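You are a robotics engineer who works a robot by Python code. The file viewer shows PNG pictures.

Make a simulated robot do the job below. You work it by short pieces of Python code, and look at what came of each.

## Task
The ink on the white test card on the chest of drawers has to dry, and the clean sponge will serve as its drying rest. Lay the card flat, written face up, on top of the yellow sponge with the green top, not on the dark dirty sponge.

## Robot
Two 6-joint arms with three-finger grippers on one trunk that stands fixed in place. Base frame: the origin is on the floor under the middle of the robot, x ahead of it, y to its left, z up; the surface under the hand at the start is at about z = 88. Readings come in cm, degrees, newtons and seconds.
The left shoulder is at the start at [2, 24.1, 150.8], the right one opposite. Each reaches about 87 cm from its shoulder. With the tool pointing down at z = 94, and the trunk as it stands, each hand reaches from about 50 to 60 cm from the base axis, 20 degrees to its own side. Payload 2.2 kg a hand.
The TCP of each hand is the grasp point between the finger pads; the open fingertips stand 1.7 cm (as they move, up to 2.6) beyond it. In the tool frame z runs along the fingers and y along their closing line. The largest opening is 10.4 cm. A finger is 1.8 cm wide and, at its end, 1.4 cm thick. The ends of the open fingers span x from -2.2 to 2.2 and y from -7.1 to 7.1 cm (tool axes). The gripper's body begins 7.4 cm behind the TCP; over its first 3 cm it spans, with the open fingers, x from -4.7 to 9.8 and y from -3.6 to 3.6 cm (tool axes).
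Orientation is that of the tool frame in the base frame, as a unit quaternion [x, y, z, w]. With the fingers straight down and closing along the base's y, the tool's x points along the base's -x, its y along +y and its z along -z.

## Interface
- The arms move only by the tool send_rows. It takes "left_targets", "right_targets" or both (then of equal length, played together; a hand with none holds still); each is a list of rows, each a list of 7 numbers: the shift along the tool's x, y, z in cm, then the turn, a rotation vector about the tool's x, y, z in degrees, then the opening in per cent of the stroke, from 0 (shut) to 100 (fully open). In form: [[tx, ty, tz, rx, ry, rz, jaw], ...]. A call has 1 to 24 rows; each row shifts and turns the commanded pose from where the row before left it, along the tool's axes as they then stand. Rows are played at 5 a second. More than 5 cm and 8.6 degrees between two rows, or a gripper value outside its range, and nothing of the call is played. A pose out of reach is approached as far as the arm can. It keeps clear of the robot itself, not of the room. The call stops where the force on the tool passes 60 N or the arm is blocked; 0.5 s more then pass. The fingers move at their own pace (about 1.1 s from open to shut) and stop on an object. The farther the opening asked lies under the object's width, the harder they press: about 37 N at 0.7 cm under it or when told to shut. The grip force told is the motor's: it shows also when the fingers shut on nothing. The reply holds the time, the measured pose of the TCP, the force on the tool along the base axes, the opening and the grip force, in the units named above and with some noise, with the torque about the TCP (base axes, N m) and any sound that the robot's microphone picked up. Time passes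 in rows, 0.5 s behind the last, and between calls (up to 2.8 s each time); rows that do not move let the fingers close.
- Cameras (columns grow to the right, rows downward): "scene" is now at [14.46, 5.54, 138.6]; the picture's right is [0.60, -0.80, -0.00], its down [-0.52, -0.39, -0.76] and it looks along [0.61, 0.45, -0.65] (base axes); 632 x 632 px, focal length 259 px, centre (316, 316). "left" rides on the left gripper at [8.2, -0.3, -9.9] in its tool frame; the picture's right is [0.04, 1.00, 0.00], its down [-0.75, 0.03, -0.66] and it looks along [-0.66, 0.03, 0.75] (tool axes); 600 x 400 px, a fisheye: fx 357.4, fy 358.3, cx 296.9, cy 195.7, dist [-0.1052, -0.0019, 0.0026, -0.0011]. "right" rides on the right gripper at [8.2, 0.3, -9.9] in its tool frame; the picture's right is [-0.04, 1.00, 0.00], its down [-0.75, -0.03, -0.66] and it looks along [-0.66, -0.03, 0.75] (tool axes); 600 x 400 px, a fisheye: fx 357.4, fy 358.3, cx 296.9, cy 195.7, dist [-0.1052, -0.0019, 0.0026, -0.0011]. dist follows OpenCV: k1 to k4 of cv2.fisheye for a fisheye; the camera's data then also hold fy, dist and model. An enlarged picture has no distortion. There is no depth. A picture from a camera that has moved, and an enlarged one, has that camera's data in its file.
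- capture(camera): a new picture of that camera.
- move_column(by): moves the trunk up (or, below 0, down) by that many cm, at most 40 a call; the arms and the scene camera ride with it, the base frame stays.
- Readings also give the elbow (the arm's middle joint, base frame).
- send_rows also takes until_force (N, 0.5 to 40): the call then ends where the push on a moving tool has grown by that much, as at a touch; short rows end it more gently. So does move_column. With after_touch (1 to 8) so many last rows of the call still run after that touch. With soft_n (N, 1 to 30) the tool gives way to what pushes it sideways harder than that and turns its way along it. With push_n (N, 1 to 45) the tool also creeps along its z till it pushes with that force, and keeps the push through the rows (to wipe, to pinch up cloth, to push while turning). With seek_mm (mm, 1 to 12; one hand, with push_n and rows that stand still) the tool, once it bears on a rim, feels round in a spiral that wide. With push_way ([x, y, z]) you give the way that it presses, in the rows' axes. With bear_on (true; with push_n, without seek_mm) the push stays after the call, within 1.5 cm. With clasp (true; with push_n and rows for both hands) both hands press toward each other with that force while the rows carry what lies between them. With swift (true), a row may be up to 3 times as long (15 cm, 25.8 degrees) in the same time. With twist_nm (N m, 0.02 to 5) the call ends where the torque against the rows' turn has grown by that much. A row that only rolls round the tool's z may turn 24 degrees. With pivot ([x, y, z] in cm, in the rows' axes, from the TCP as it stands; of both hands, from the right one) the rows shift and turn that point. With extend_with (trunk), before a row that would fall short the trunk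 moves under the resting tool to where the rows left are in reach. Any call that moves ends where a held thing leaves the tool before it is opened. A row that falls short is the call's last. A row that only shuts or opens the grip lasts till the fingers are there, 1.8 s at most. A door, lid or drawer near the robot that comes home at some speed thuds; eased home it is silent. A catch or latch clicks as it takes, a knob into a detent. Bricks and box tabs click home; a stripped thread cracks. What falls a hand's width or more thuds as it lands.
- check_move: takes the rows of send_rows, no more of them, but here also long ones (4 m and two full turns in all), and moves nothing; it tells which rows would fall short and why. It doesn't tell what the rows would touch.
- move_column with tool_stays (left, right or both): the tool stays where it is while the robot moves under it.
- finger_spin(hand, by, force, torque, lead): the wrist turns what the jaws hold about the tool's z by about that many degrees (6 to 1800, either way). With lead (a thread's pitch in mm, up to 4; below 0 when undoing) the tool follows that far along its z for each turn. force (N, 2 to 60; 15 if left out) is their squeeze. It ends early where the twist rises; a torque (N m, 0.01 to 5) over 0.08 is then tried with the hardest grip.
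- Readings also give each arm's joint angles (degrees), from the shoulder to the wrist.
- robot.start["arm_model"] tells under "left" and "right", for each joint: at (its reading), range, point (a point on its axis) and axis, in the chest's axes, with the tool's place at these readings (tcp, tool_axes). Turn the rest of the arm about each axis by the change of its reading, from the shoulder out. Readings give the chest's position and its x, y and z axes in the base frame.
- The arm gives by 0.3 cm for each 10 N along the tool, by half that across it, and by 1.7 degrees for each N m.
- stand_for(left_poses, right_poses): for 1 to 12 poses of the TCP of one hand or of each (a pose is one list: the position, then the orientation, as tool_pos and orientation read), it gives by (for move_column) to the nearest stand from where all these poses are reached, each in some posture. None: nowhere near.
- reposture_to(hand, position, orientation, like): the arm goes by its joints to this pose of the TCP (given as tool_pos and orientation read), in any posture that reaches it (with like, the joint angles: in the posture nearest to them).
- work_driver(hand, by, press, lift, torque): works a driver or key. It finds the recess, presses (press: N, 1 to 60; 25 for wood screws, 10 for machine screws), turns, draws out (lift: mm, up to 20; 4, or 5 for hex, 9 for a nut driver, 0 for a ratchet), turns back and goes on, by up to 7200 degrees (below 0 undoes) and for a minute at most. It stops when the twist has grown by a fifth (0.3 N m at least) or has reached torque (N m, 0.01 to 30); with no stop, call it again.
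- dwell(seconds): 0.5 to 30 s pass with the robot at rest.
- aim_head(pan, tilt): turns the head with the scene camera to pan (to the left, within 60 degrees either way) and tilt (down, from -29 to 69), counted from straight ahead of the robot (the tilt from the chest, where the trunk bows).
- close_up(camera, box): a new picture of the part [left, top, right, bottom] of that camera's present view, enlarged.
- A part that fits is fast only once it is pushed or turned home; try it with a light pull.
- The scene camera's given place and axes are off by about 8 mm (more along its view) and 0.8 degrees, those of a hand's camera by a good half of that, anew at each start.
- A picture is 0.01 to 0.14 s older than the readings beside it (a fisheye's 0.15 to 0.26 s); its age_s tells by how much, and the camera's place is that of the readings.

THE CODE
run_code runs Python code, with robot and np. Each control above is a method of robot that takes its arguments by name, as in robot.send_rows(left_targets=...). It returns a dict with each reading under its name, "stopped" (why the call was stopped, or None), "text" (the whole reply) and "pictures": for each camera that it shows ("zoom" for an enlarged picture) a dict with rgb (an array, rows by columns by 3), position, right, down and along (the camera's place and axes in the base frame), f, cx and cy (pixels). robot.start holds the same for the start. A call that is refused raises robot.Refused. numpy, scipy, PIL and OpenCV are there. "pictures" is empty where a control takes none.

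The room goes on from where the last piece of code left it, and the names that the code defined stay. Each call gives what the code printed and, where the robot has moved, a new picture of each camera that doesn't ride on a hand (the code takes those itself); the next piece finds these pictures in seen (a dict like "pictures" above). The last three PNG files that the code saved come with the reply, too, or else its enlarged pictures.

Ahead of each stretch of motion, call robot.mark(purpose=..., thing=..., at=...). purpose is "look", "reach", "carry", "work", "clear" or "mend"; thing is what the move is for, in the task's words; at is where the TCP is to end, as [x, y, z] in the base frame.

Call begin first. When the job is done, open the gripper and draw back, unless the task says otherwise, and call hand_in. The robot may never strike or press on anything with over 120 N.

Request:
begin()

```text
The code runs in /workdir/runs/start0.
time_s: 0.0
left_tool_pos: [30.25, 37.49, 116.34]
left_orientation: [0.001, 1.0, 0.0, 0.0]
left_force: [0.3, -0.3, 0.7]
left_wrist_torque: [0.0, 0.0, 0.01]
left_grip_width: 10.42
left_grasp_force: 0.0
left_joint angles: [-6.2, 52.8, 0.0, 129.2, 56.0, -107.2, 31.8]
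left_elbow: [2.82, 51.36, 129.95]
right_tool_pos: [51.53, -24.14, 111.65]
right_orientation: [-0.001, 1.0, 0.0, 0.0]
right_force: [0.1, 0.3, 0.4]
right_wrist_torque: [0.02, 0.0, 0.02]
right_grip_width: 10.39
right_grasp_force: 0.1
right_joint angles: [29.3, 0.0, 0.0, 85.6, 0.0, -114.9, 0.0]
right_elbow: [21.39, -23.98, 122.44]
trunk travel left (down, up): [-70.0, 4.2]
chest position: [0.03, -0.07, 150.89]
chest axes: [[1.0, 0.0, -0.0007], [0.0, 1.0, -0.0001], [0.0007, 0.0001, 1.0]]
head pan, tilt: [36.7, 40.7]
at 0 s; pictures: scene
```

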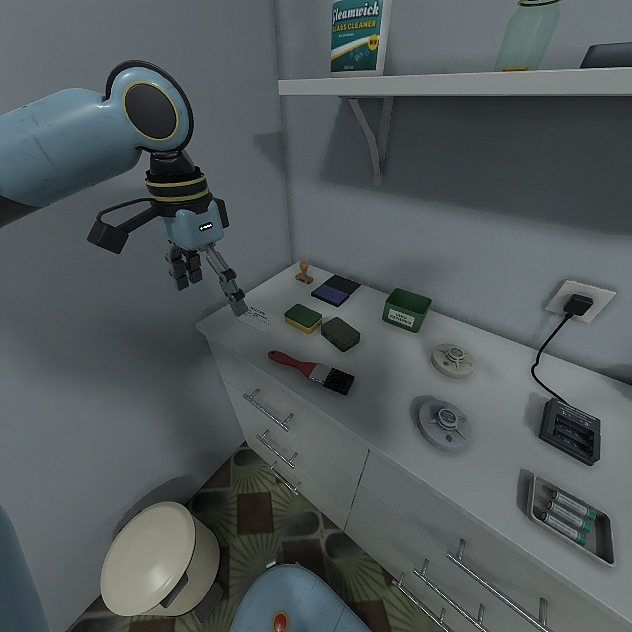

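```python
from PIL import Image
print(robot.start.keys())
p=robot.start['pictures']['scene']
print({k:v for k,v in p.items() if k!='rgb'})
z=robot.close_up(camera='scene',box=[185,245,385,405])
print(z['text'])
z1=z['pictures']['zoom']
Image.fromarray(z1['rgb']).save('z1.png')
z=robot.close_up(camera='scene',box=[200,270,305,375])
z2=z['pictures']['zoom']
Image.fromarray(z2['rgb']).save('z2.png')
c=robot.capture(camera='left')
l0=c['pictures']['left']
Image.fromarray(l0['rgb']).save('l0.png')
print({k:v for k,v in l0.items() if k!='rgb'})
print(robot.start['arm_model'])
```

```text
dict_keys(['stopped', 'text', 'time_s', 'left_tool_pos', 'left_orientation', 'left_force', 'left_wrist_torque', 'left_grip_width', 'left_grasp_force', 'left_joint angles', 'left_elbow', 'right_tool_pos', 'right_orientation', 'right_force', 'right_wrist_torque', 'right_grip_width', 'right_grasp_force', 'right_joint angles', 'right_elbow', 'trunk travel left (down, up)', 'chest position', 'chest axes', 'head pan, tilt', 'pictures', 'arm_model'])
{'position': array([ 14.46,   5.54, 138.6 ]), 'right': array([ 5.972e-01, -8.021e-01, -1.000e-04]), 'down': array([-0.5233, -0.3896, -0.7578]), 'along': array([ 0.6078,  0.4526, -0.6524]), 'f': 258.6, 'cx': 316.0, 'cy': 316.0, 'age_s': 0.087}
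3.16 times; it has an f, cx and cy of its own
{'position': array([ 22.  ,  37.01, 126.29]), 'right': array([-4.210e-02,  9.991e-01,  4.000e-04]), 'down': array([0.7534, 0.0316, 0.6568]), 'along': array([ 0.6562,  0.028 , -0.7541]), 'f': 357.4, 'cx': 296.9, 'cy': 195.7, 'fy': 358.3, 'dist': array([-0.1052, -0.0019,  0.0026, -0.0011]), 'model': 'fisheye', 'age_s': 0.207}
{'left': {'at': [-6.16, 52.84, 0.0, 129.19, 56.04, -107.19, 31.85], 'range': [[-66.0, 170.0], [-23.0, 147.0], [0.0, 0.0], [2.0, 144.0], [-164.0, 164.0], [-115.0, 115.0], [-172.0, 172.0]], 'point': [[1.95, 17.0, 0.03], [1.95, 24.1, 0.03], [1.29, 32.31, -6.15], [2.76, 51.45, -20.91], [12.75, 48.23, -19.52], [30.23, 37.38, -13.13], [30.23, 37.38, -18.63]], 'axis': [[0.0, -1.0, -0.0001], [0.9943, 0.0, -0.1069], [0.0, 0.0, 0.0], [-0.0852, -0.6039, -0.7925], [-0.8114, 0.5036, -0.2966], [-0.5272, -0.8497, -0.0006], [-0.0012, 0.0, 1.0]], 'slides': [False, False, False, False, False, False, False], 'tcp': [30.25, 37.38, -34.35], 'tool_axes': [[-1.0, -0.0006, -0.0012], [-0.0006, 1.0, 0.0], [0.0012, 0.0, -1.0]]}, 'right': {'at': [29.34, 0.0, 0.0, 85.57, 0.0, -114.88, 0.0], 'range': [[-66.0, 170.0], [-23.0, 147.0], [0.0, 0.0], [2.0, 144.0], [-164.0, 164.0], [-115.0, 115.0], [-172.0, 172.0]], 'point': [[1.95, -17.04, 0.02], [1.95, -24.14, 0.02], [7.0, -24.14, -8.95], [21.43, -24.14, -28.4], [31.91, -24.14, -26.88], [51.44, -24.14, -17.81], [51.45, -24.14, -23.31]], 'axis': [[0.0, -1.0, -0.0001], [-0.8716, 0.0001, -0.4903], [0.0, 0.0, 0.0], [0.0, -1.0, -0.0001], [0.9068, -0.0001, 0.4215], [0.0, -1.0, -0.0001], [0.0008, 0.0001, -1.0]], 'slides': [False, False, False, False, False, False, False], 'tcp': [51.46, -24.14, -39.02], 'tool_axes': [[-1.0, 0.0, -0.0008], [0.0, 1.0, 0.0001], [0.0008, 0.0001, -1.0]]}}
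at 0 s; pictures: z1.png, z2.png, l0.png
```

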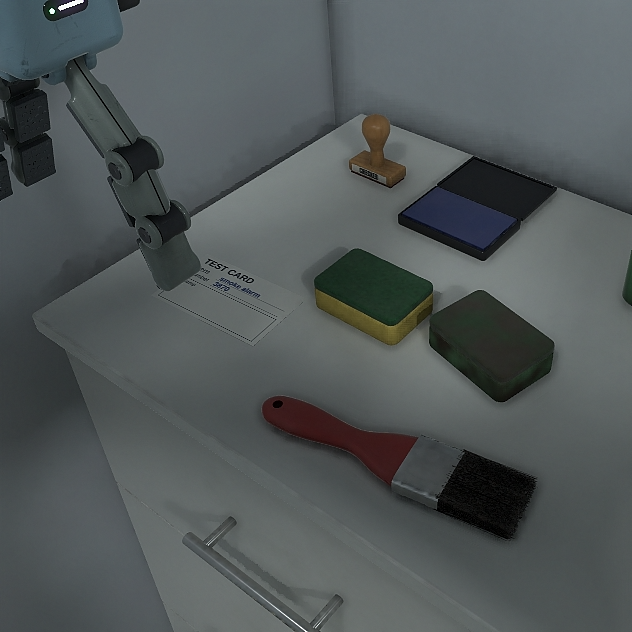

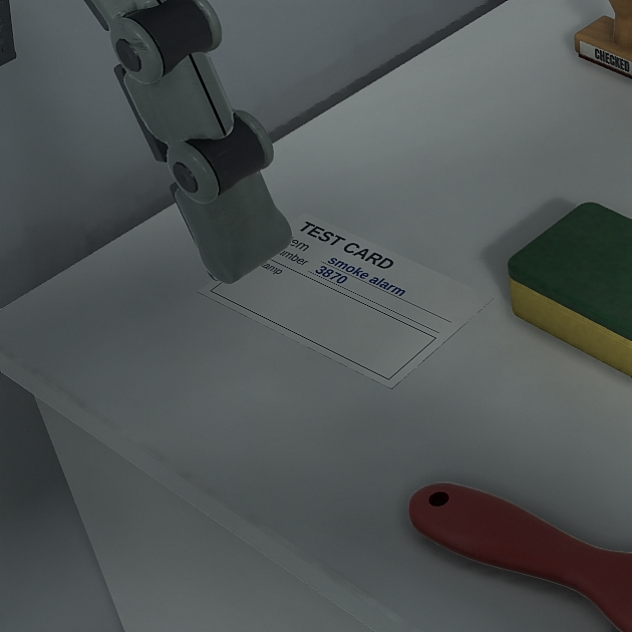

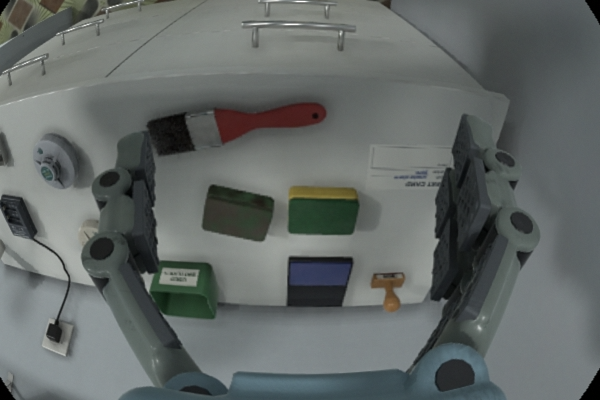

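```python
import cv2
from scipy.spatial.transform import Rotation as Rot
def ray(p,u,v):
    if p.get('model')=='fisheye':
        K=np.array([[p['f'],0,p['cx']],[0,p['fy'],p['cy']],[0,0,1.]])
        x,y=cv2.fisheye.undistortPoints(np.array([[[u,v]]],float),K,np.array(p['dist'],float))[0,0]
    else:
        x=(u-p['cx'])/p['f']; y=(v-p['cy'])/p.get('fy',p['f'])
    d=np.array(p['along'])+x*np.array(p['right'])+y*np.array(p['down'])
    return np.array(p['position'],float),d/np.linalg.norm(d)
def onz(p,u,v,z):
    o,d=ray(p,u,v); return o+d*(z-o[2])/d[2]
def proj(p,P):
    q=np.array(P,float)-p['position']; x,y,z=q@p['right'],q@p['down'],q@p['along']
    if p.get('model')=='fisheye':
        K=np.array([[p['f'],0,p['cx']],[0,p['fy'],p['cy']],[0,0,1.]])
        return cv2.fisheye.distortPoints(np.array([[[x/z,y/z]]]),K,np.array(p['dist'],float))[0,0]
    return np.array([p['cx']+p['f']*x/z,p['cy']+p.get('fy',p['f'])*y/z])
def tri(*obs):
    A=np.zeros((3,3));b=np.zeros(3);rs=[]
    for p,u,v in obs:
        o,d=ray(p,u,v);M=np.eye(3)-np.outer(d,d);A+=M;b+=M@o;rs.append((o,M))
    P=np.linalg.solve(A,b)
    return P,[np.linalg.norm(M@(P-o)) for o,M in rs]
np.set_printoptions(precision=2,suppress=True)
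z=robot.close_up(camera='left',box=[340,70,520,230]); lz1=z['pictures']['zoom']; print(z['text'],lz1['rgb'].shape)
Image.fromarray(lz1['rgb']).save('lz1.png')
z=robot.close_up(camera='left',box=[250,150,430,330]); lz2=z['pictures']['zoom']; print(z['text'],lz2['rgb'].shape)
Image.fromarray(lz2['rgb']).save('lz2.png')
def enh(a,lo=None,hi=None):
    a=a.astype(float); lo=np.percentile(a,1) if lo is None else lo; hi=np.percentile(a,99.5) if hi is None else hi
    return np.clip((a-lo)/(hi-lo)*255,0,255).astype(np.uint8)
Image.fromarray(enh(z2['rgb'],50,140)).resize((1264,1264),Image.LANCZOS).save('z2e.png')
for n,uv in dict(c1=(197,292),c2=(391,388),c3=(494,299)).items(): print(n,onz(z2,*uv,88))
for n,uv in dict(corner=(33,315),e=(500,630),back=(362,114)).items(): print(n,onz(z1,*uv,88))
```

```text
2.36 times; it has an f, cx and cy of its own (600, 600, 3)
2.95 times; it has an f, cx and cy of its own (600, 600, 3)
c1 [45.94 59.77 88.  ]
c2 [46.88 47.3  88.  ]
c3 [54.29 47.68 88.  ]
corner [37.74 66.28 88.  ]
e [38.01 16.23 88.  ]
back [84.58 65.93 88.  ]
at 0 s; pictures: lz1.png, lz2.png, z2e.png
```

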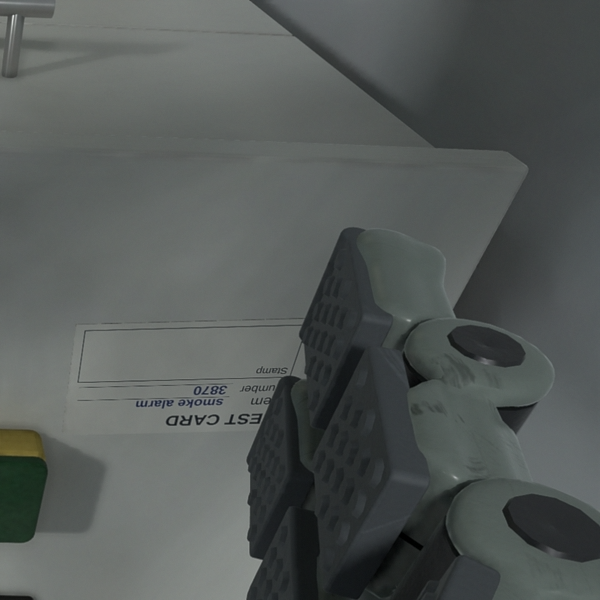

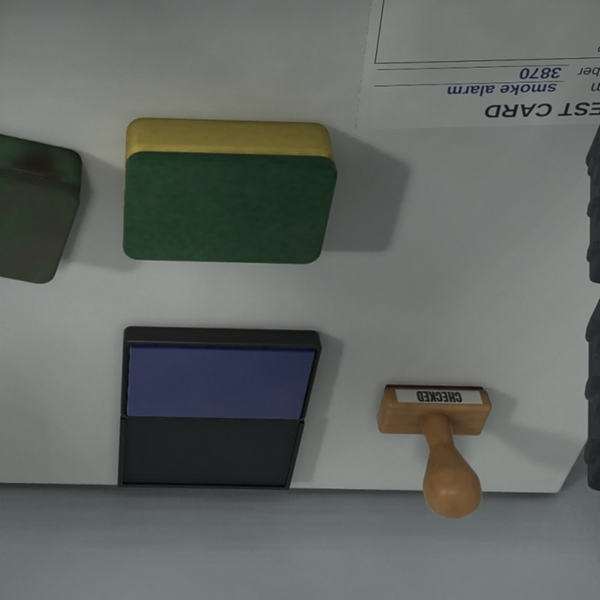

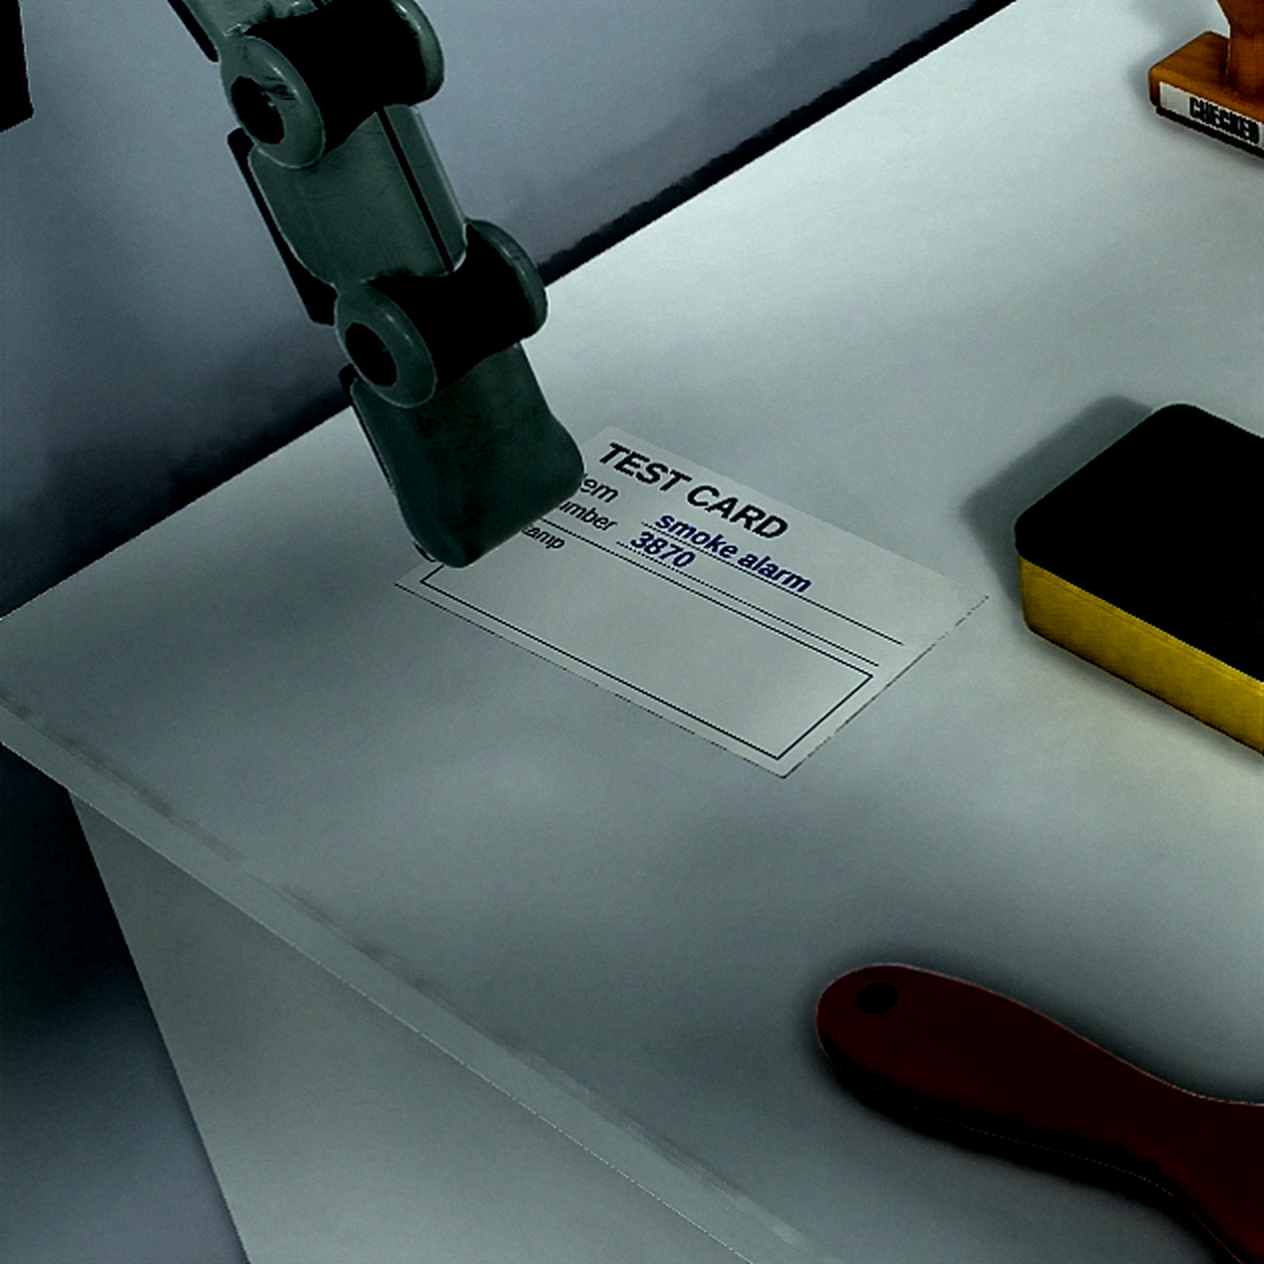

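```python
print('c2',tri((z2,392,388.5),(lz1,76,324)))
print('c3',tri((z2,494,298.5),(lz1,63,433)))
print('box near right',tri((z2,389.5,379),(lz1,85,330)))
print('box far right',tri((z2,436,338),(lz1,78,382)))
print('c4',onz(z2,303,212,88))
print('corner',tri((z1,33,315),(lz1,528,168)))
print('pad blue near right',tri((z1,481,249),(lz2,130,348)))
print('pad blue near left',tri((z1,403,213),(lz2,313,350)))
def topview(p,z,x0,x1,y0,y1,s=20):
    xs=np.arange(x1,x0,-1/s); ys=np.arange(y1,y0,-1/s)
    X,Y=np.meshgrid(xs,ys,indexing='ij')
    P=np.stack([X,Y,np.full_like(X,z)],-1)-p['position']
    x=P@p['right'];y=P@p['down'];w=P@p['along']
    if p.get('model')=='fisheye':
        K=np.array([[p['f'],0,p['cx']],[0,p['fy'],p['cy']],[0,0,1.]])
        uv=cv2.fisheye.distortPoints(np.stack([x/w,y/w],-1).reshape(1,-1,2),K,np.array(p['dist'],float)).reshape(X.shape+(2,))
        u,v=uv[...,0],uv[...,1]
    else:
        u=p['cx']+p['f']*x/w; v=p['cy']+p.get('fy',p['f'])*y/w
    u=np.where(w>0,u,-1)
    im=cv2.remap(np.ascontiguousarray(p['rgb']),u.astype(np.float32),v.astype(np.float32),cv2.INTER_CUBIC)
    im=enh(im,0,np.percentile(im,99.7)).copy()
    for xx in range(int(np.ceil(x0/5))*5,int(x1)+1,5):
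        r=int((x1-xx)*s); cv2.putText(im,str(xx),(2,r-2),0,0.45,(255,255,0),1)
        for yy in range(int(np.ceil(y0/5))*5,int(y1)+1,5):
            c=int((y1-yy)*s); cv2.drawMarker(im,(c,r),(255,0,0),0,8,1)
            cv2.putText(im,str(yy),(c+2,12),0,0.45,(255,255,0),1)
    return im
Image.fromarray(topview(z1,88,32,76,22,72)).save('t1.png')
Image.fromarray(topview(l0,88,32,76,22,72)).save('t2.png')
Image.fromarray(np.hstack([topview(z1,91,48,68,30,50,30),topview(lz2,91,48,68,30,50,30)])).save('t3.png')
```

```text
c2 (array([47.15, 47.93, 87.02]), [np.float64(0.3000504191745242), np.float64(0.3000504191745174)])
c3 (array([55.07, 48.64, 86.73]), [np.float64(0.19703240652149862), np.float64(0.19703240652148854)])
box near right (array([47.56, 48.51, 86.97]), [np.float64(0.3061088089661758), np.float64(0.30610880896618414)])
box far right (array([51.06, 48.79, 86.92]), [np.float64(0.2222597730456104), np.float64(0.22225977304562583)])
c4 [53.42 60.36 88.  ]
corner (array([38.23, 68.98, 85.7 ]), [np.float64(0.5336293551233815), np.float64(0.5336293551233919)])
pad blue near right (array([68.99, 37.95, 89.38]), [np.float64(0.09594550685536986), np.float64(0.09594550685536846)])
pad blue near left (array([70.2 , 48.49, 88.38]), [np.float64(0.01357526692962581), np.float64(0.013575266929615462)])
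at 0 s; pictures: t1.png, t2.png, t3.png
```

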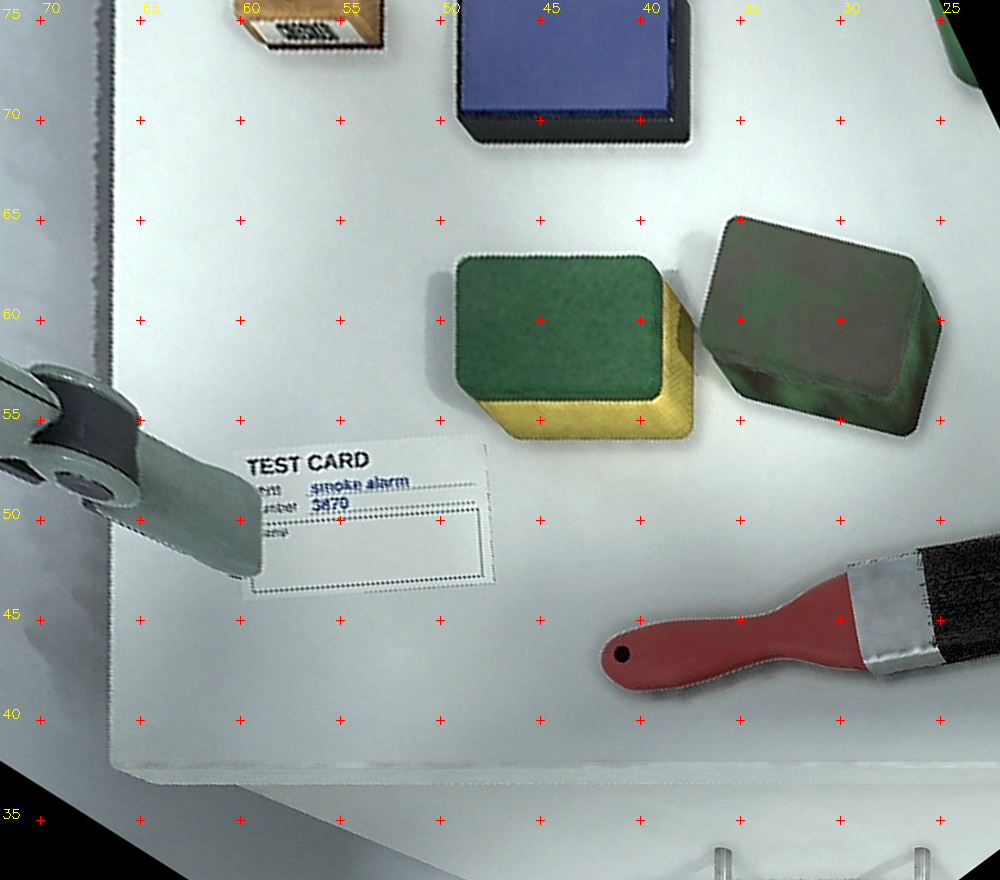

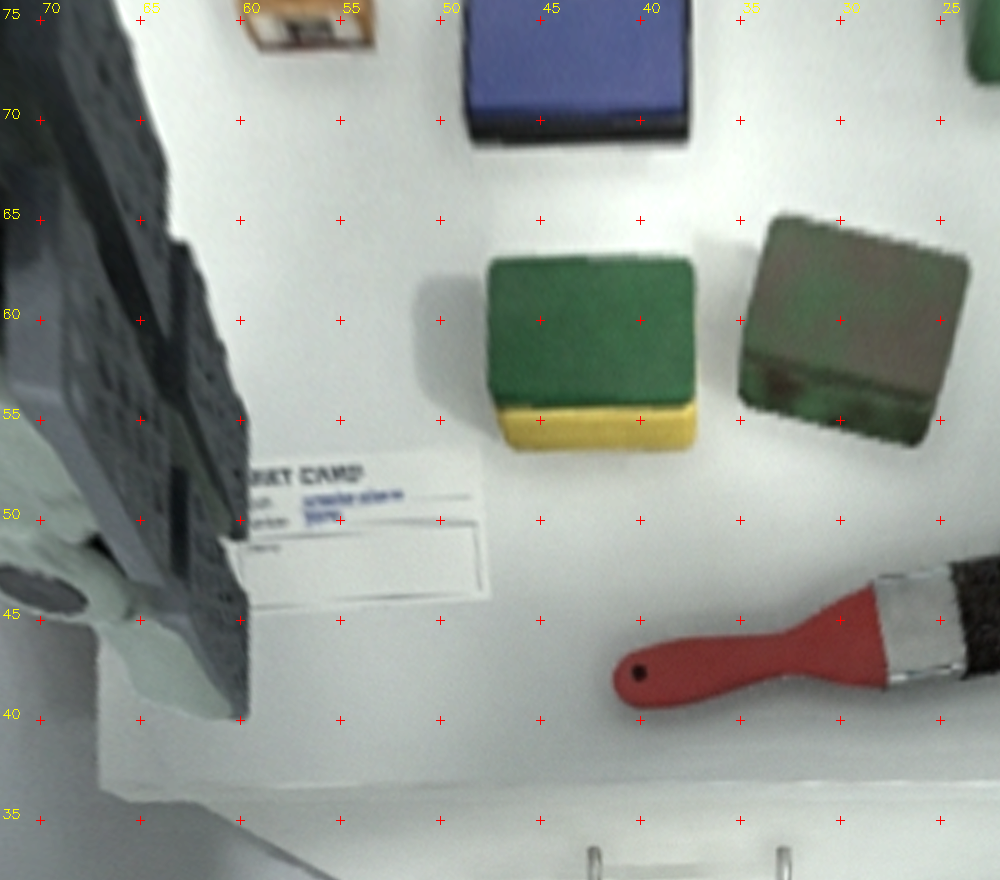

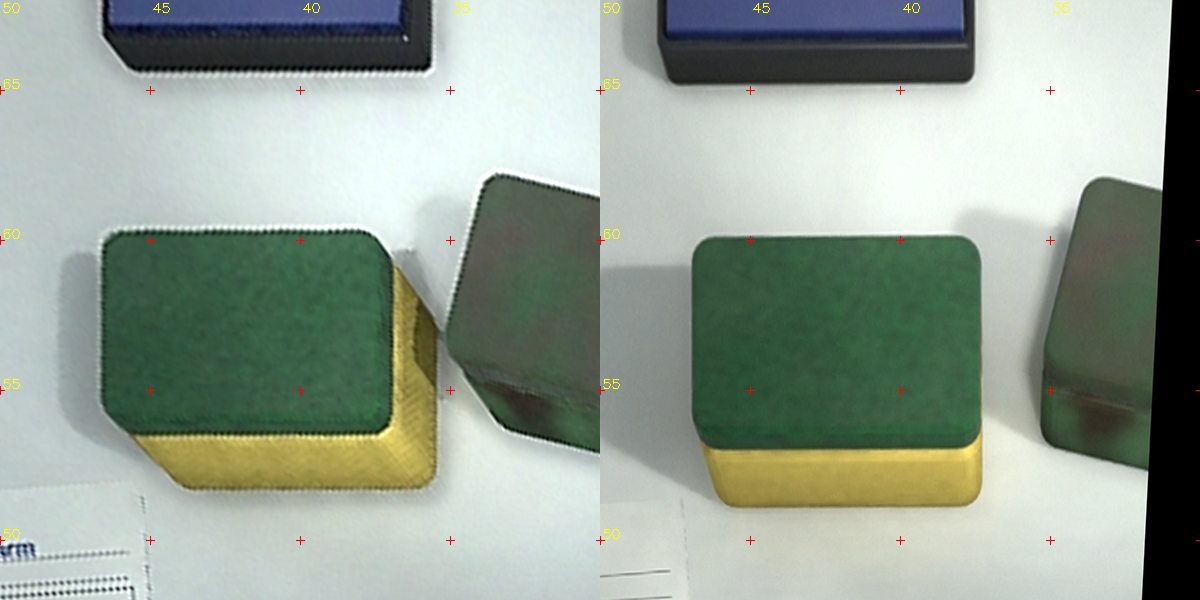

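```python
from scipy.optimize import least_squares
AM=robot.start['arm_model']['left']
def fk(q,chest=(0,0,150.89)):
    R=np.eye(3);t=np.zeros(3);pts=[]
    for i in range(7):
        a=np.array(AM['axis'][i]);pt=np.array(AM['point'][i])
        pts.append(R@pt+t+chest)
        if np.linalg.norm(a)<.5: continue
        Ri=Rot.from_rotvec(a/np.linalg.norm(a)*np.radians(q[i]-AM['at'][i])).as_matrix()
        t=t+R@(pt-Ri@pt);R=R@Ri
    return R@np.array(AM['tcp'])+t+chest,R@np.array(AM['tool_axes']).T,pts
idx=[0,1,3,4,5,6]
def ik(P,R,q0,chest):
    lo=np.array([AM['range'][i][0] for i in idx]);hi=np.array([AM['range'][i][1] for i in idx])
    def f(x):
        q=np.zeros(7);q[idx]=x;p,r,_=fk(q,chest)
        return np.r_[p-P,20*Rot.from_matrix(r@R.T).as_rotvec()]
    s=least_squares(f,np.clip(np.array(q0)[idx],lo+.01,hi-.01),bounds=(lo,hi))
    q=np.zeros(7);q[idx]=s.x;return q,np.linalg.norm(s.fun)
def Rz(a): return Rot.from_euler('z',a,degrees=True).as_matrix()
def Ry(a): return Rot.from_euler('y',a,degrees=True).as_matrix()
Rdown=np.diag([-1.,1,-1])
def Rside(tilt,yaw,up):  # up=+1: tool y up (two fingers on top)
    z=np.array([1.,0,0]);y=np.array([0,0,1.*up]);return Rz(yaw)@Ry(tilt)@np.c_[np.cross(y,z),y,z]
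def Q(R): return Rot.from_matrix(R).as_quat().tolist()
q0=robot.start['left_joint angles']
for dz in (0,-8,-12,-16):
    ch=np.array([0,0,150.89+dz]);print('dz',dz)
    q1,e=ik([50.5,54,90],Rz(4)@Rdown,q0,ch);print(' touch',q1,round(e,2),fk(q1,ch)[2][3])
    q2,e=ik([39.5,54,90],Rdown,q1,ch);print(' drag',q2,round(e,2),fk(q2,ch)[2][3])
    for up in (1,-1):
        best=None
        for s in ([-20,30,0,50,0,50,90*up],[-20,30,0,50,0,50,-90*up],[-20,30,0,50,140,-60,0],[-20,30,0,50,140,-60,120],[-20,30,0,50,140,-60,-120]):
            q3,e=ik([33.5,54,87.7],Rside(0,0,up),s,ch)
            if e<.1:
                q4,e4=ik([51.5,42.7,93.3],Rside(15,0,up),q3,ch)
                print(' up',up,'pinch',q3.round(),'place',q4.round(),round(e4,2))
for up in (1,-1):
    print(robot.stand_for(left_poses=[[50.5,54,90]+Q(Rdown),[39.5,54,90]+Q(Rdown),[33.5,54,87.7]+Q(Rside(0,0,up)),[51.5,42.7,93.3]+Q(Rside(15,0,up))])['text'])
r0=robot.capture(camera='right')['pictures']['right'];Image.fromarray(r0['rgb']).resize((1200,800),Image.LANCZOS).save('r0.png')
z=robot.close_up(camera='scene',box=[80,140,270,330]);z3=z['pictures']['zoom'];Image.fromarray(enh(z3['rgb'])).save('z3.png')
print('wall corner',[onz(p,291,255,zz) for zz in (88,90,92)], 'floor/wall',onz(p,245,442,0),onz(p,190,500,0),onz(p,70,625,0))
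```

```text
dz 0
 touch [ 44.24  25.31   0.    10.56  20.62 -55.02 -25.11] 2.45 [ 25.79  38.77 130.82]
 drag [ 43.4   29.18   0.     2.    26.61 -57.94 -37.98] 2.89 [ 24.76  40.83 131.25]
dz -8
 touch [ 40.08  28.3    0.    30.92  21.98 -75.72 -20.82] 0.0 [ 23.75  40.37 121.77]
 drag [  9.46  38.6    0.    70.18  38.24 -83.89 -12.29] 0.0 [  9.37  45.51 116.96]
 up 1 pinch [-13.  30.   0.  43.   8.  58. -64.] place [ -5.  24.   0.  75. -35.   7. -31.] 0.0
 up 1 pinch [-13.  30.   0.  43.   8.  58. -64.] place [ -5.  24.   0.  75. -35.   7. -31.] 0.0
 up 1 pinch [-13.  30.   0.  43.   8.  58. -64.] place [ -5.  24.   0.  75. -35.   7. -31.] 0.0
 up -1 pinch [-13.  30.   0.  43.   8.  58. 116.] place [ -5.  24.   0.  75. -35.   7. 149.] 0.0
 up -1 pinch [-13.  30.   0.  43.   8.  58. 116.] place [ -5.  24.   0.  75. -35.   7. 149.] 0.0
dz -12
 touch [ 35.86  30.43   0.    44.55  24.33 -85.02 -17.25] 0.0 [ 21.77  41.48 116.73]
 drag [  8.11  42.4    0.    77.15  41.9  -88.59  -8.63] 0.0 [  8.55  47.24 114.26]
 up 1 pinch [-22.  35.   0.  60.  16.  50. -68.] place [  -8.   27.    0.   85.   74.   -3. -136.] 0.0
 up 1 pinch [-22.  35.   0.  60.  16.  50. -68.] place [  -8.   27.    0.   85.   74.   -3. -136.] 0.0
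 up 1 pinch [-22.  35.   0.  60.  16.  50. -68.] place [  -8.   27.    0.   85.   74.   -3. -136.] 0.0
 up -1 pinch [ -22.   34.    0.   60. -164.  -50.  -68.] place [  -8.   27.    0.   85. -107.    3. -136.] 0.0
 up -1 pinch [-22.  35.   0.  60.  16.  50. 112.] place [-8. 27.  0. 85. 74. -3. 44.] 0.0
 up -1 pinch [-22.  35.   0.  60.  16.  50. 112.] place [-8. 27.  0. 85. 74. -3. 44.] 0.0
dz -16
 touch [ 34.47  32.44   0.    53.22  26.27 -92.12 -14.76] 0.0 [ 20.86  42.51 112.77]
 drag [  7.54  46.43   0.    82.88  45.98 -92.64  -5.16] 0.0 [  8.08  48.96 111.87]
 up 1 pinch [-30.  40.   0.  73.  27.  44. -74.] place [-10.  31.   0.  93.  20.  -8. -79.] 0.0
 up 1 pinch [-30.  40.   0.  73.  27.  44. -74.] place [-10.  31.   0.  93.  20.  -8. -79.] 0.0
 up 1 pinch [-30.  40.   0.  73.  27.  44. -74.] place [-10.  31.   0.  93.  20.  -8. -79.] 0.0
 up -1 pinch [ -30.   40.    0.   73. -153.  -44.  -74.] place [ -10.   31.    0.   93. -160.    8.  -79.] 0.0
 up -1 pinch [-30.  40.   0.  73.  27.  44. 106.] place [-10.  31.   0.  93.  20.  -8. 101.] 0.0
 up -1 pinch [-30.  40.   0.  73.  27.  44. 106.] place [-10.  31.   0.  93.  20.  -8. 101.] 0.0
by: -20.0
by: -20.0
wall corner [array([86.41, 71.99, 88.  ]), array([83.57, 69.37, 90.  ]), array([80.72, 66.74, 92.  ])] floor/wall [40.08 71.07  0.  ] [ 8.  71.4  0. ] [-37.64  72.28   0.  ]
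at 0 s; pictures: scene, r0.png, z3.png
```

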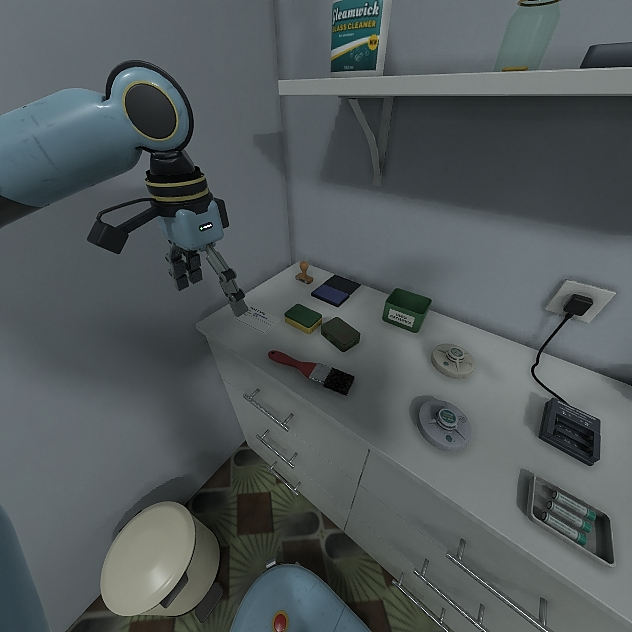

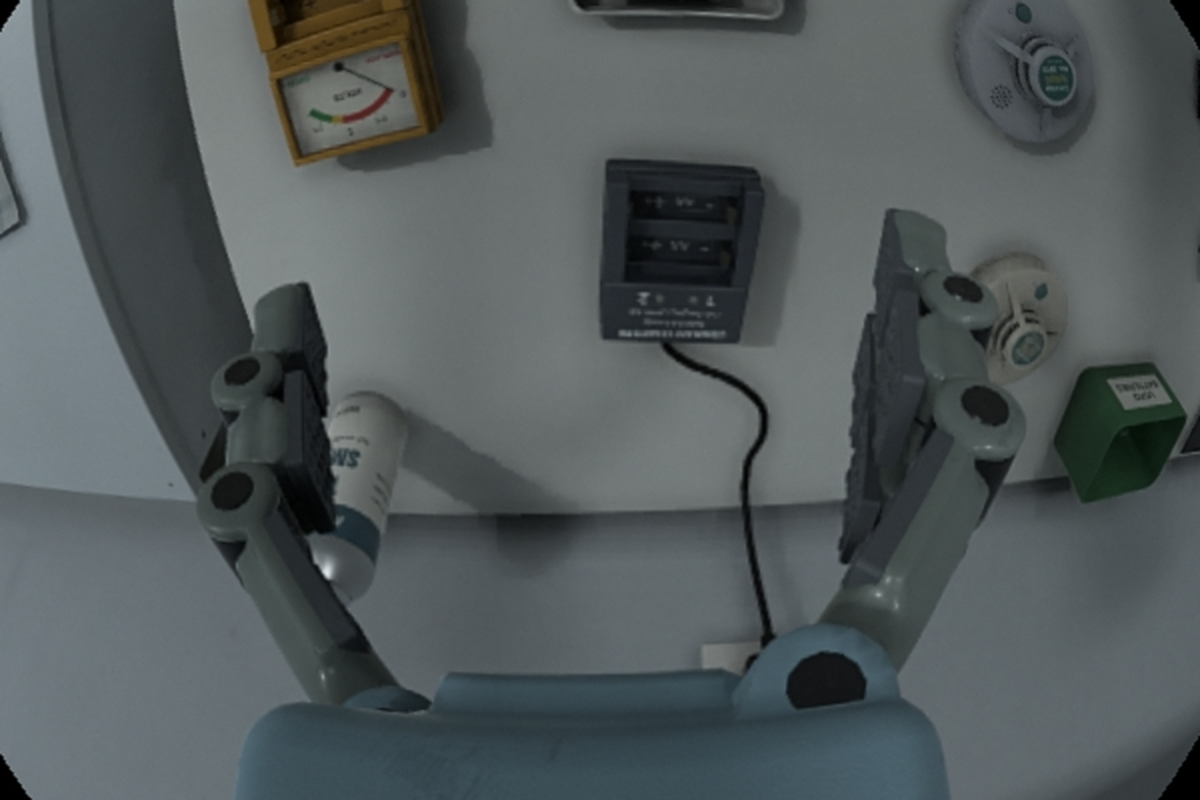

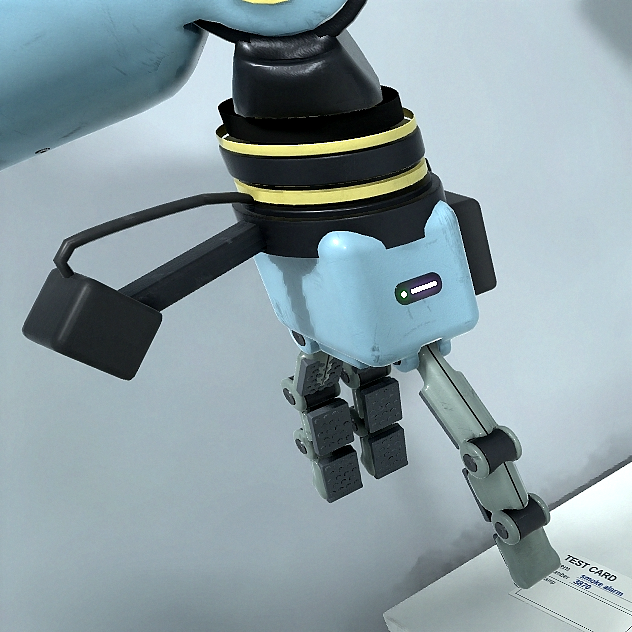

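```python
from scipy.spatial.transform import Slerp
from scipy.interpolate import CubicSpline
def pose(r): return np.array(r['left_tool_pos'],float),Rot.from_quat(r['left_orientation']).as_matrix()
def rows_of(P0,R0,seq):
    rows=[]
    for P,R,j in seq:
        rows.append([*(R0.T@(np.array(P)-P0)),*Rot.from_matrix(R0.T@R).as_rotvec(degrees=True),j]);P0,R0=np.array(P,float),R
    return [[float(v) for v in r] for r in rows]
def ease(n):
    t=np.arange(1,n+1)/n; return 0.5*t+0.5*(3*t**2-2*t**3)
def bez(pts,s):
    pts=[np.array(a,float) for a in pts]
    while len(pts)>1: pts=[a+(b-a)*s for a,b in zip(pts,pts[1:])]
    return pts[0]
def slerp(R0,R1,s): return R0@Rot.from_rotvec(s*Rot.from_matrix(R0.T@R1).as_rotvec()).as_matrix()
def show(r):
    for k in ('stopped','time_s','left_tool_pos','left_orientation','left_force','left_wrist_torque','left_grip_width','left_grasp_force','left_joint angles','left_elbow','chest position','right_tool_pos'): print(k,r.get(k))
    print([l for l in r['text'].split('\n') if not l.startswith(('left_','right_','time_s','chest','trunk','head'))])
P0,R0=pose(robot.start)
for dz in (8,10):
    up=np.array([0,0,dz])
    seq=[(np.array([50.5,54,89.5])+up,Rz(4)@Rdown,73),(np.array([39.5,54,89.5])+up,Rdown,73),(np.array([31,54,87.5])+up,Rside(0,0,1),40),(np.array([34,54,87.5])+up,Rside(0,0,1),40),(np.array([51.5,42.7,93])+up,Rside(13,0,1),40)]
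    print(dz,robot.check_move(left_targets=rows_of(P0,R0,seq))['text'])
for ps in [[50.5,54,90]+Q(Rdown),[39.5,54,90]+Q(Rdown),[33.5,54,87.7]+Q(Rside(0,0,1)),[51.5,42.7,93.3]+Q(Rside(15,0,1))]:
    print([ (d,robot.stand_for(left_poses=[[ps[0],ps[1],ps[2]+d]+ps[3:]])['text']) for d in (0,6,8,10,12)])
```

```text
8 left hand would fall short: row 3, 4, 5 (row 3: joint 4 at its end (1 is at the shoulder); short by 0.4 cm and 6.0 degrees; another posture of the arm reaches the last pose; with extend_with the robot looks for a place from which the rows are in reach)
10 left hand would fall short: row 4, 5 (row 4: joint 4 at its end (1 is at the shoulder); short by 2.5 cm and 1.0 degrees; another posture of the arm reaches the last pose; with extend_with the robot looks for a place from which the rows are in reach)
[(0, 'by: -50.0'), (6, 'by: -40.0'), (8, 'by: -40.0'), (10, 'by: -30.0'), (12, 'by: -30.0')]
[(0, 'by: -20.0'), (6, 'by: -10.0'), (8, 'by: -10.0'), (10, 'by: -10.0'), (12, 'by: -10.0')]
[(0, 'by: -20.0'), (6, 'by: -20.0'), (8, 'by: -20.0'), (10, 'by: -10.0'), (12, 'by: -10.0')]
[(0, 'by: -20.0'), (6, 'by: -10.0'), (8, 'by: -10.0'), (10, 'by: -10.0'), (12, 'by: 0.0')]
at 0 s; pictures: scene
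```

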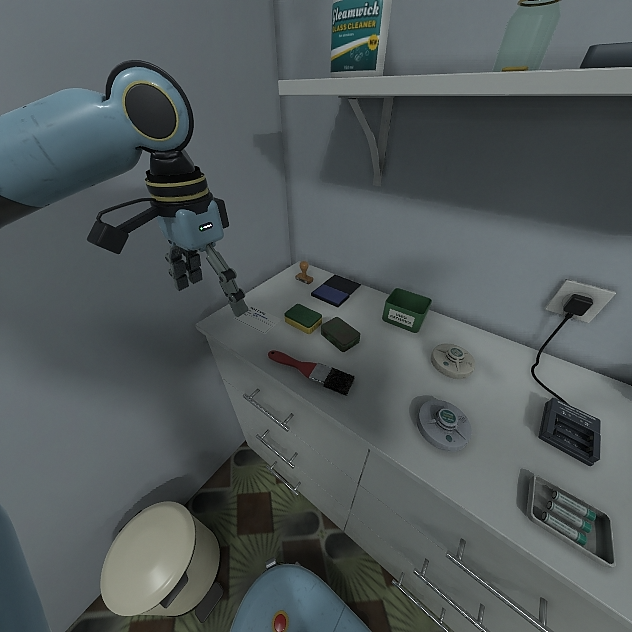

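```python
def orth(R): return Rot.from_matrix(R).as_matrix()
for dz in (8,9,10,12):
    up=np.array([0,0,dz]);ch=np.array([0.03,-.07,150.89-dz])
    qa,e=ik([38,54,92],Rdown,[9,38,0,70,38,-84,-12],ch)
    qb,e=ik([30.5,54,87.5],Rside(0,0,1),[-13,30,0,43,8,58,-64],ch)
    seq=[(np.array([50.5,54,89.5])+up,Rz(4)@Rdown,73),(np.array([39.5,54,89.5])+up,Rdown,73)]
    for s in np.linspace(0,1,15):
        q=qa+(qb-qa)*s;P,R,pts=fk(q,ch);seq.append((P+up,orth(R),50))
        if dz==9: print(q.round(),P,R[:,2],R[:,0],pts[5])
    seq+=[(np.array([34,54,87.5])+up,Rside(0,0,1),40),(np.array([34,54,94])+up,Rside(0,0,1),40),(np.array([47,44,96])+up,Rside(10,0,1),40),(np.array([51.5,42.7,93])+up,Rside(13,0,1),40),(np.array([42,42.7,96])+up,Rside(13,0,1),40)]
    print(dz,len(seq),robot.check_move(left_targets=rows_of(P0,R0,seq))['text'])
```

```text
8 22 left hand would fall short: row 12, 13, 14, 15, 16, 17 (row 12: the arm can't take that pose from this posture; short by 0.9 cm and 8.0 degrees; another posture of the arm reaches the last pose; with extend_with the robot looks for a place from which the rows are in reach)
[  5.  43.   0.  79.  43. -87.  -8.] [38. 54. 92.] [ 0. -0. -1.] [-1.  0. -0.] [ 38.    54.   113.22]
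[  3.  43.   0.  77.  41. -76. -12.] [39.26 55.32 89.81] [ 0.11  0.05 -0.99] [-0.99  0.06 -0.11] [ 36.83  54.28 110.87]
[  1.  42.   0.  74.  39. -66. -16.] [40.29 56.67 87.99] [ 0.23  0.1  -0.97] [-0.97  0.13 -0.21] [ 35.5   54.52 108.55]
[ -0.  41.   0.  72.  37. -56. -20.] [41.06 57.97 86.54] [ 0.33  0.15 -0.93] [-0.93  0.21 -0.3 ] [ 34.03  54.71 106.29]
[ -2.  40.   0.  70.  34. -45. -25.] [41.58 59.14 85.43] [ 0.43  0.2  -0.88] [-0.88  0.31 -0.36] [ 32.41  54.87 104.09]
[ -4.  39.   0.  68.  32. -35. -29.] [41.83 60.1  84.67] [ 0.53  0.24 -0.81] [-0.82  0.41 -0.41] [ 30.65  54.98 101.96]
[ -6.  38.   0.  66.  30. -25. -33.] [41.8 60.8 84.2] [ 0.62  0.27 -0.74] [-0.74  0.51 -0.43] [28.75 55.05 99.91]
[ -7.  37.   0.  64.  28. -14. -37.] [41.5  61.18 84.01] [ 0.7   0.29 -0.66] [-0.66  0.61 -0.43] [26.71 55.07 97.95]
[ -9.  37.   0.  62.  25.  -4. -41.] [40.91 61.2  84.05] [ 0.77  0.29 -0.57] [-0.57  0.71 -0.41] [24.55 55.05 96.09]
[-11.  36.   0.  60.  23.   6. -45.] [40.02 60.85 84.29] [ 0.84  0.28 -0.47] [-0.47  0.8  -0.37] [22.27 54.99 94.34]
[-13.  35.   0.  58.  21.  17. -50.] [38.81 60.12 84.69] [ 0.89  0.25 -0.38] [-0.38  0.87 -0.32] [19.87 54.88 92.7 ]
[-14.  34.   0.  56.  19.  27. -54.] [37.27 59.03 85.23] [ 0.94  0.2  -0.28] [-0.28  0.93 -0.25] [17.37 54.72 91.2 ]
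[-16.  33.   0.  53.  16.  37. -58.] [35.38 57.62 85.89] [ 0.97  0.15 -0.19] [-0.18  0.97 -0.17] [14.76 54.53 89.82]
[-18.  32.   0.  51.  14.  48. -62.] [33.13 55.92 86.64] [ 0.99  0.08 -0.09] [-0.08  0.99 -0.09] [12.06 54.29 88.59]
[-20.  32.   0.  49.  12.  58. -66.] [30.5 54.  87.5] [ 1.  0. -0.] [ 0.  1. -0.] [ 9.28 54.   87.51]
9 22 every row is in reach
10 22 left hand would fall short: row 12, 13, 14, 15, 16, 17 (row 12: the arm can't take that pose from this posture; short by 0.5 cm and 4.0 degrees; another posture of the arm reaches the last pose; with extend_with the robot looks for a place from which the rows are in reach)
12 22 left hand would fall short: row 13, 14, 15, 16, 17, 22 (row 13: the arm can't take that pose from this posture; short by 1.6 cm and 11.0 degrees; another posture of the arm reaches the last pose; with extend_with the robot looks for a place from which the rows are in reach)
at 0 s; pictures: scene
```

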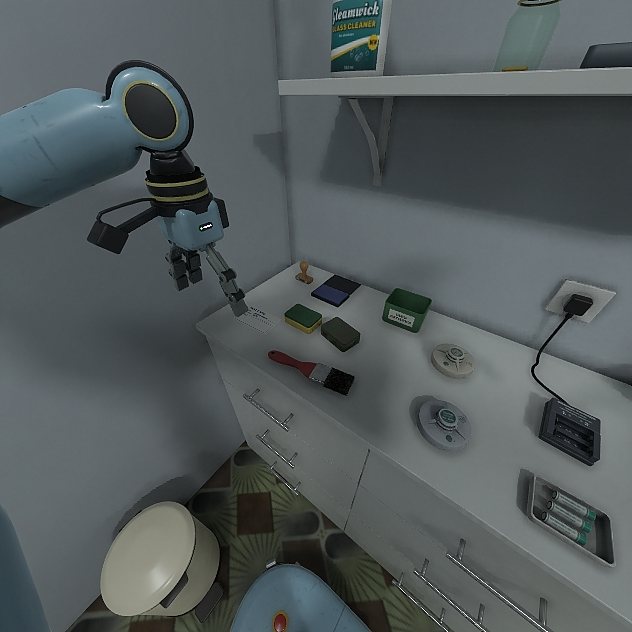

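```python
H=np.array([50.3,54.3,93.0]);RH=Rz(4)@Rdown
robot.mark(purpose='reach',thing='white test card',at=[50.3,54.3,89.8])
r=robot.move_column(by=-9);show(r)
P0,R0=pose(r)
ss=ease(10)
seq=[(bez([P0,[47,52,104],H],s),slerp(R0,RH,s),100-27*min(1,s*1.4)) for s in ss]
rows=rows_of(P0,R0,seq)
ck=robot.check_move(left_targets=rows)['text'];print(ck)
if 'every row' in ck:
    r=robot.send_rows(left_targets=rows);show(r)
    l1=robot.capture(camera='left')['pictures']['left'];Image.fromarray(enh(l1['rgb'])).resize((1200,800),Image.LANCZOS).save('l1.png')
    Image.fromarray(topview(l1,87.6,32,70,30,72,24)).save('t1.png')
```

```text
stopped None
time_s 1.6
left_tool_pos [30.26, 37.42, 107.36]
left_orientation [0.001, 1.0, 0.0, 0.0]
left_force [0.1, 0.8, -0.1]
left_wrist_torque [0.02, 0.0, -0.03]
left_grip_width 10.42
left_grasp_force 0.0
left_joint angles [-6.1, 53.0, 0.0, 129.4, 56.2, -107.1, 32.0]
left_elbow [2.87, 51.44, 120.93]
chest position [0.09, -0.09, 141.87]
right_tool_pos [51.53, -24.27, 102.75]
[]
every row is in reach
stopped None
time_s 4.1
left_tool_pos [50.35, 54.28, 93.07]
left_orientation [-0.034, 0.999, 0.001, -0.001]
left_force [-0.1, -1.2, -0.3]
left_wrist_torque [0.04, 0.04, -0.02]
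left_grip_width 7.51
left_grasp_force 0.1
left_joint angles [35.6, 30.9, 0.0, 45.4, 24.7, -85.5, -17.3]
left_elbow [21.6, 41.65, 119.69]
chest position [0.13, 0.05, 141.76]
right_tool_pos [51.55, -24.17, 102.68]
["left joints allow a turn about the tool's z of: [150.0, -190.0]"]
at 4 s; pictures: scene, l1.png, t1.png
```

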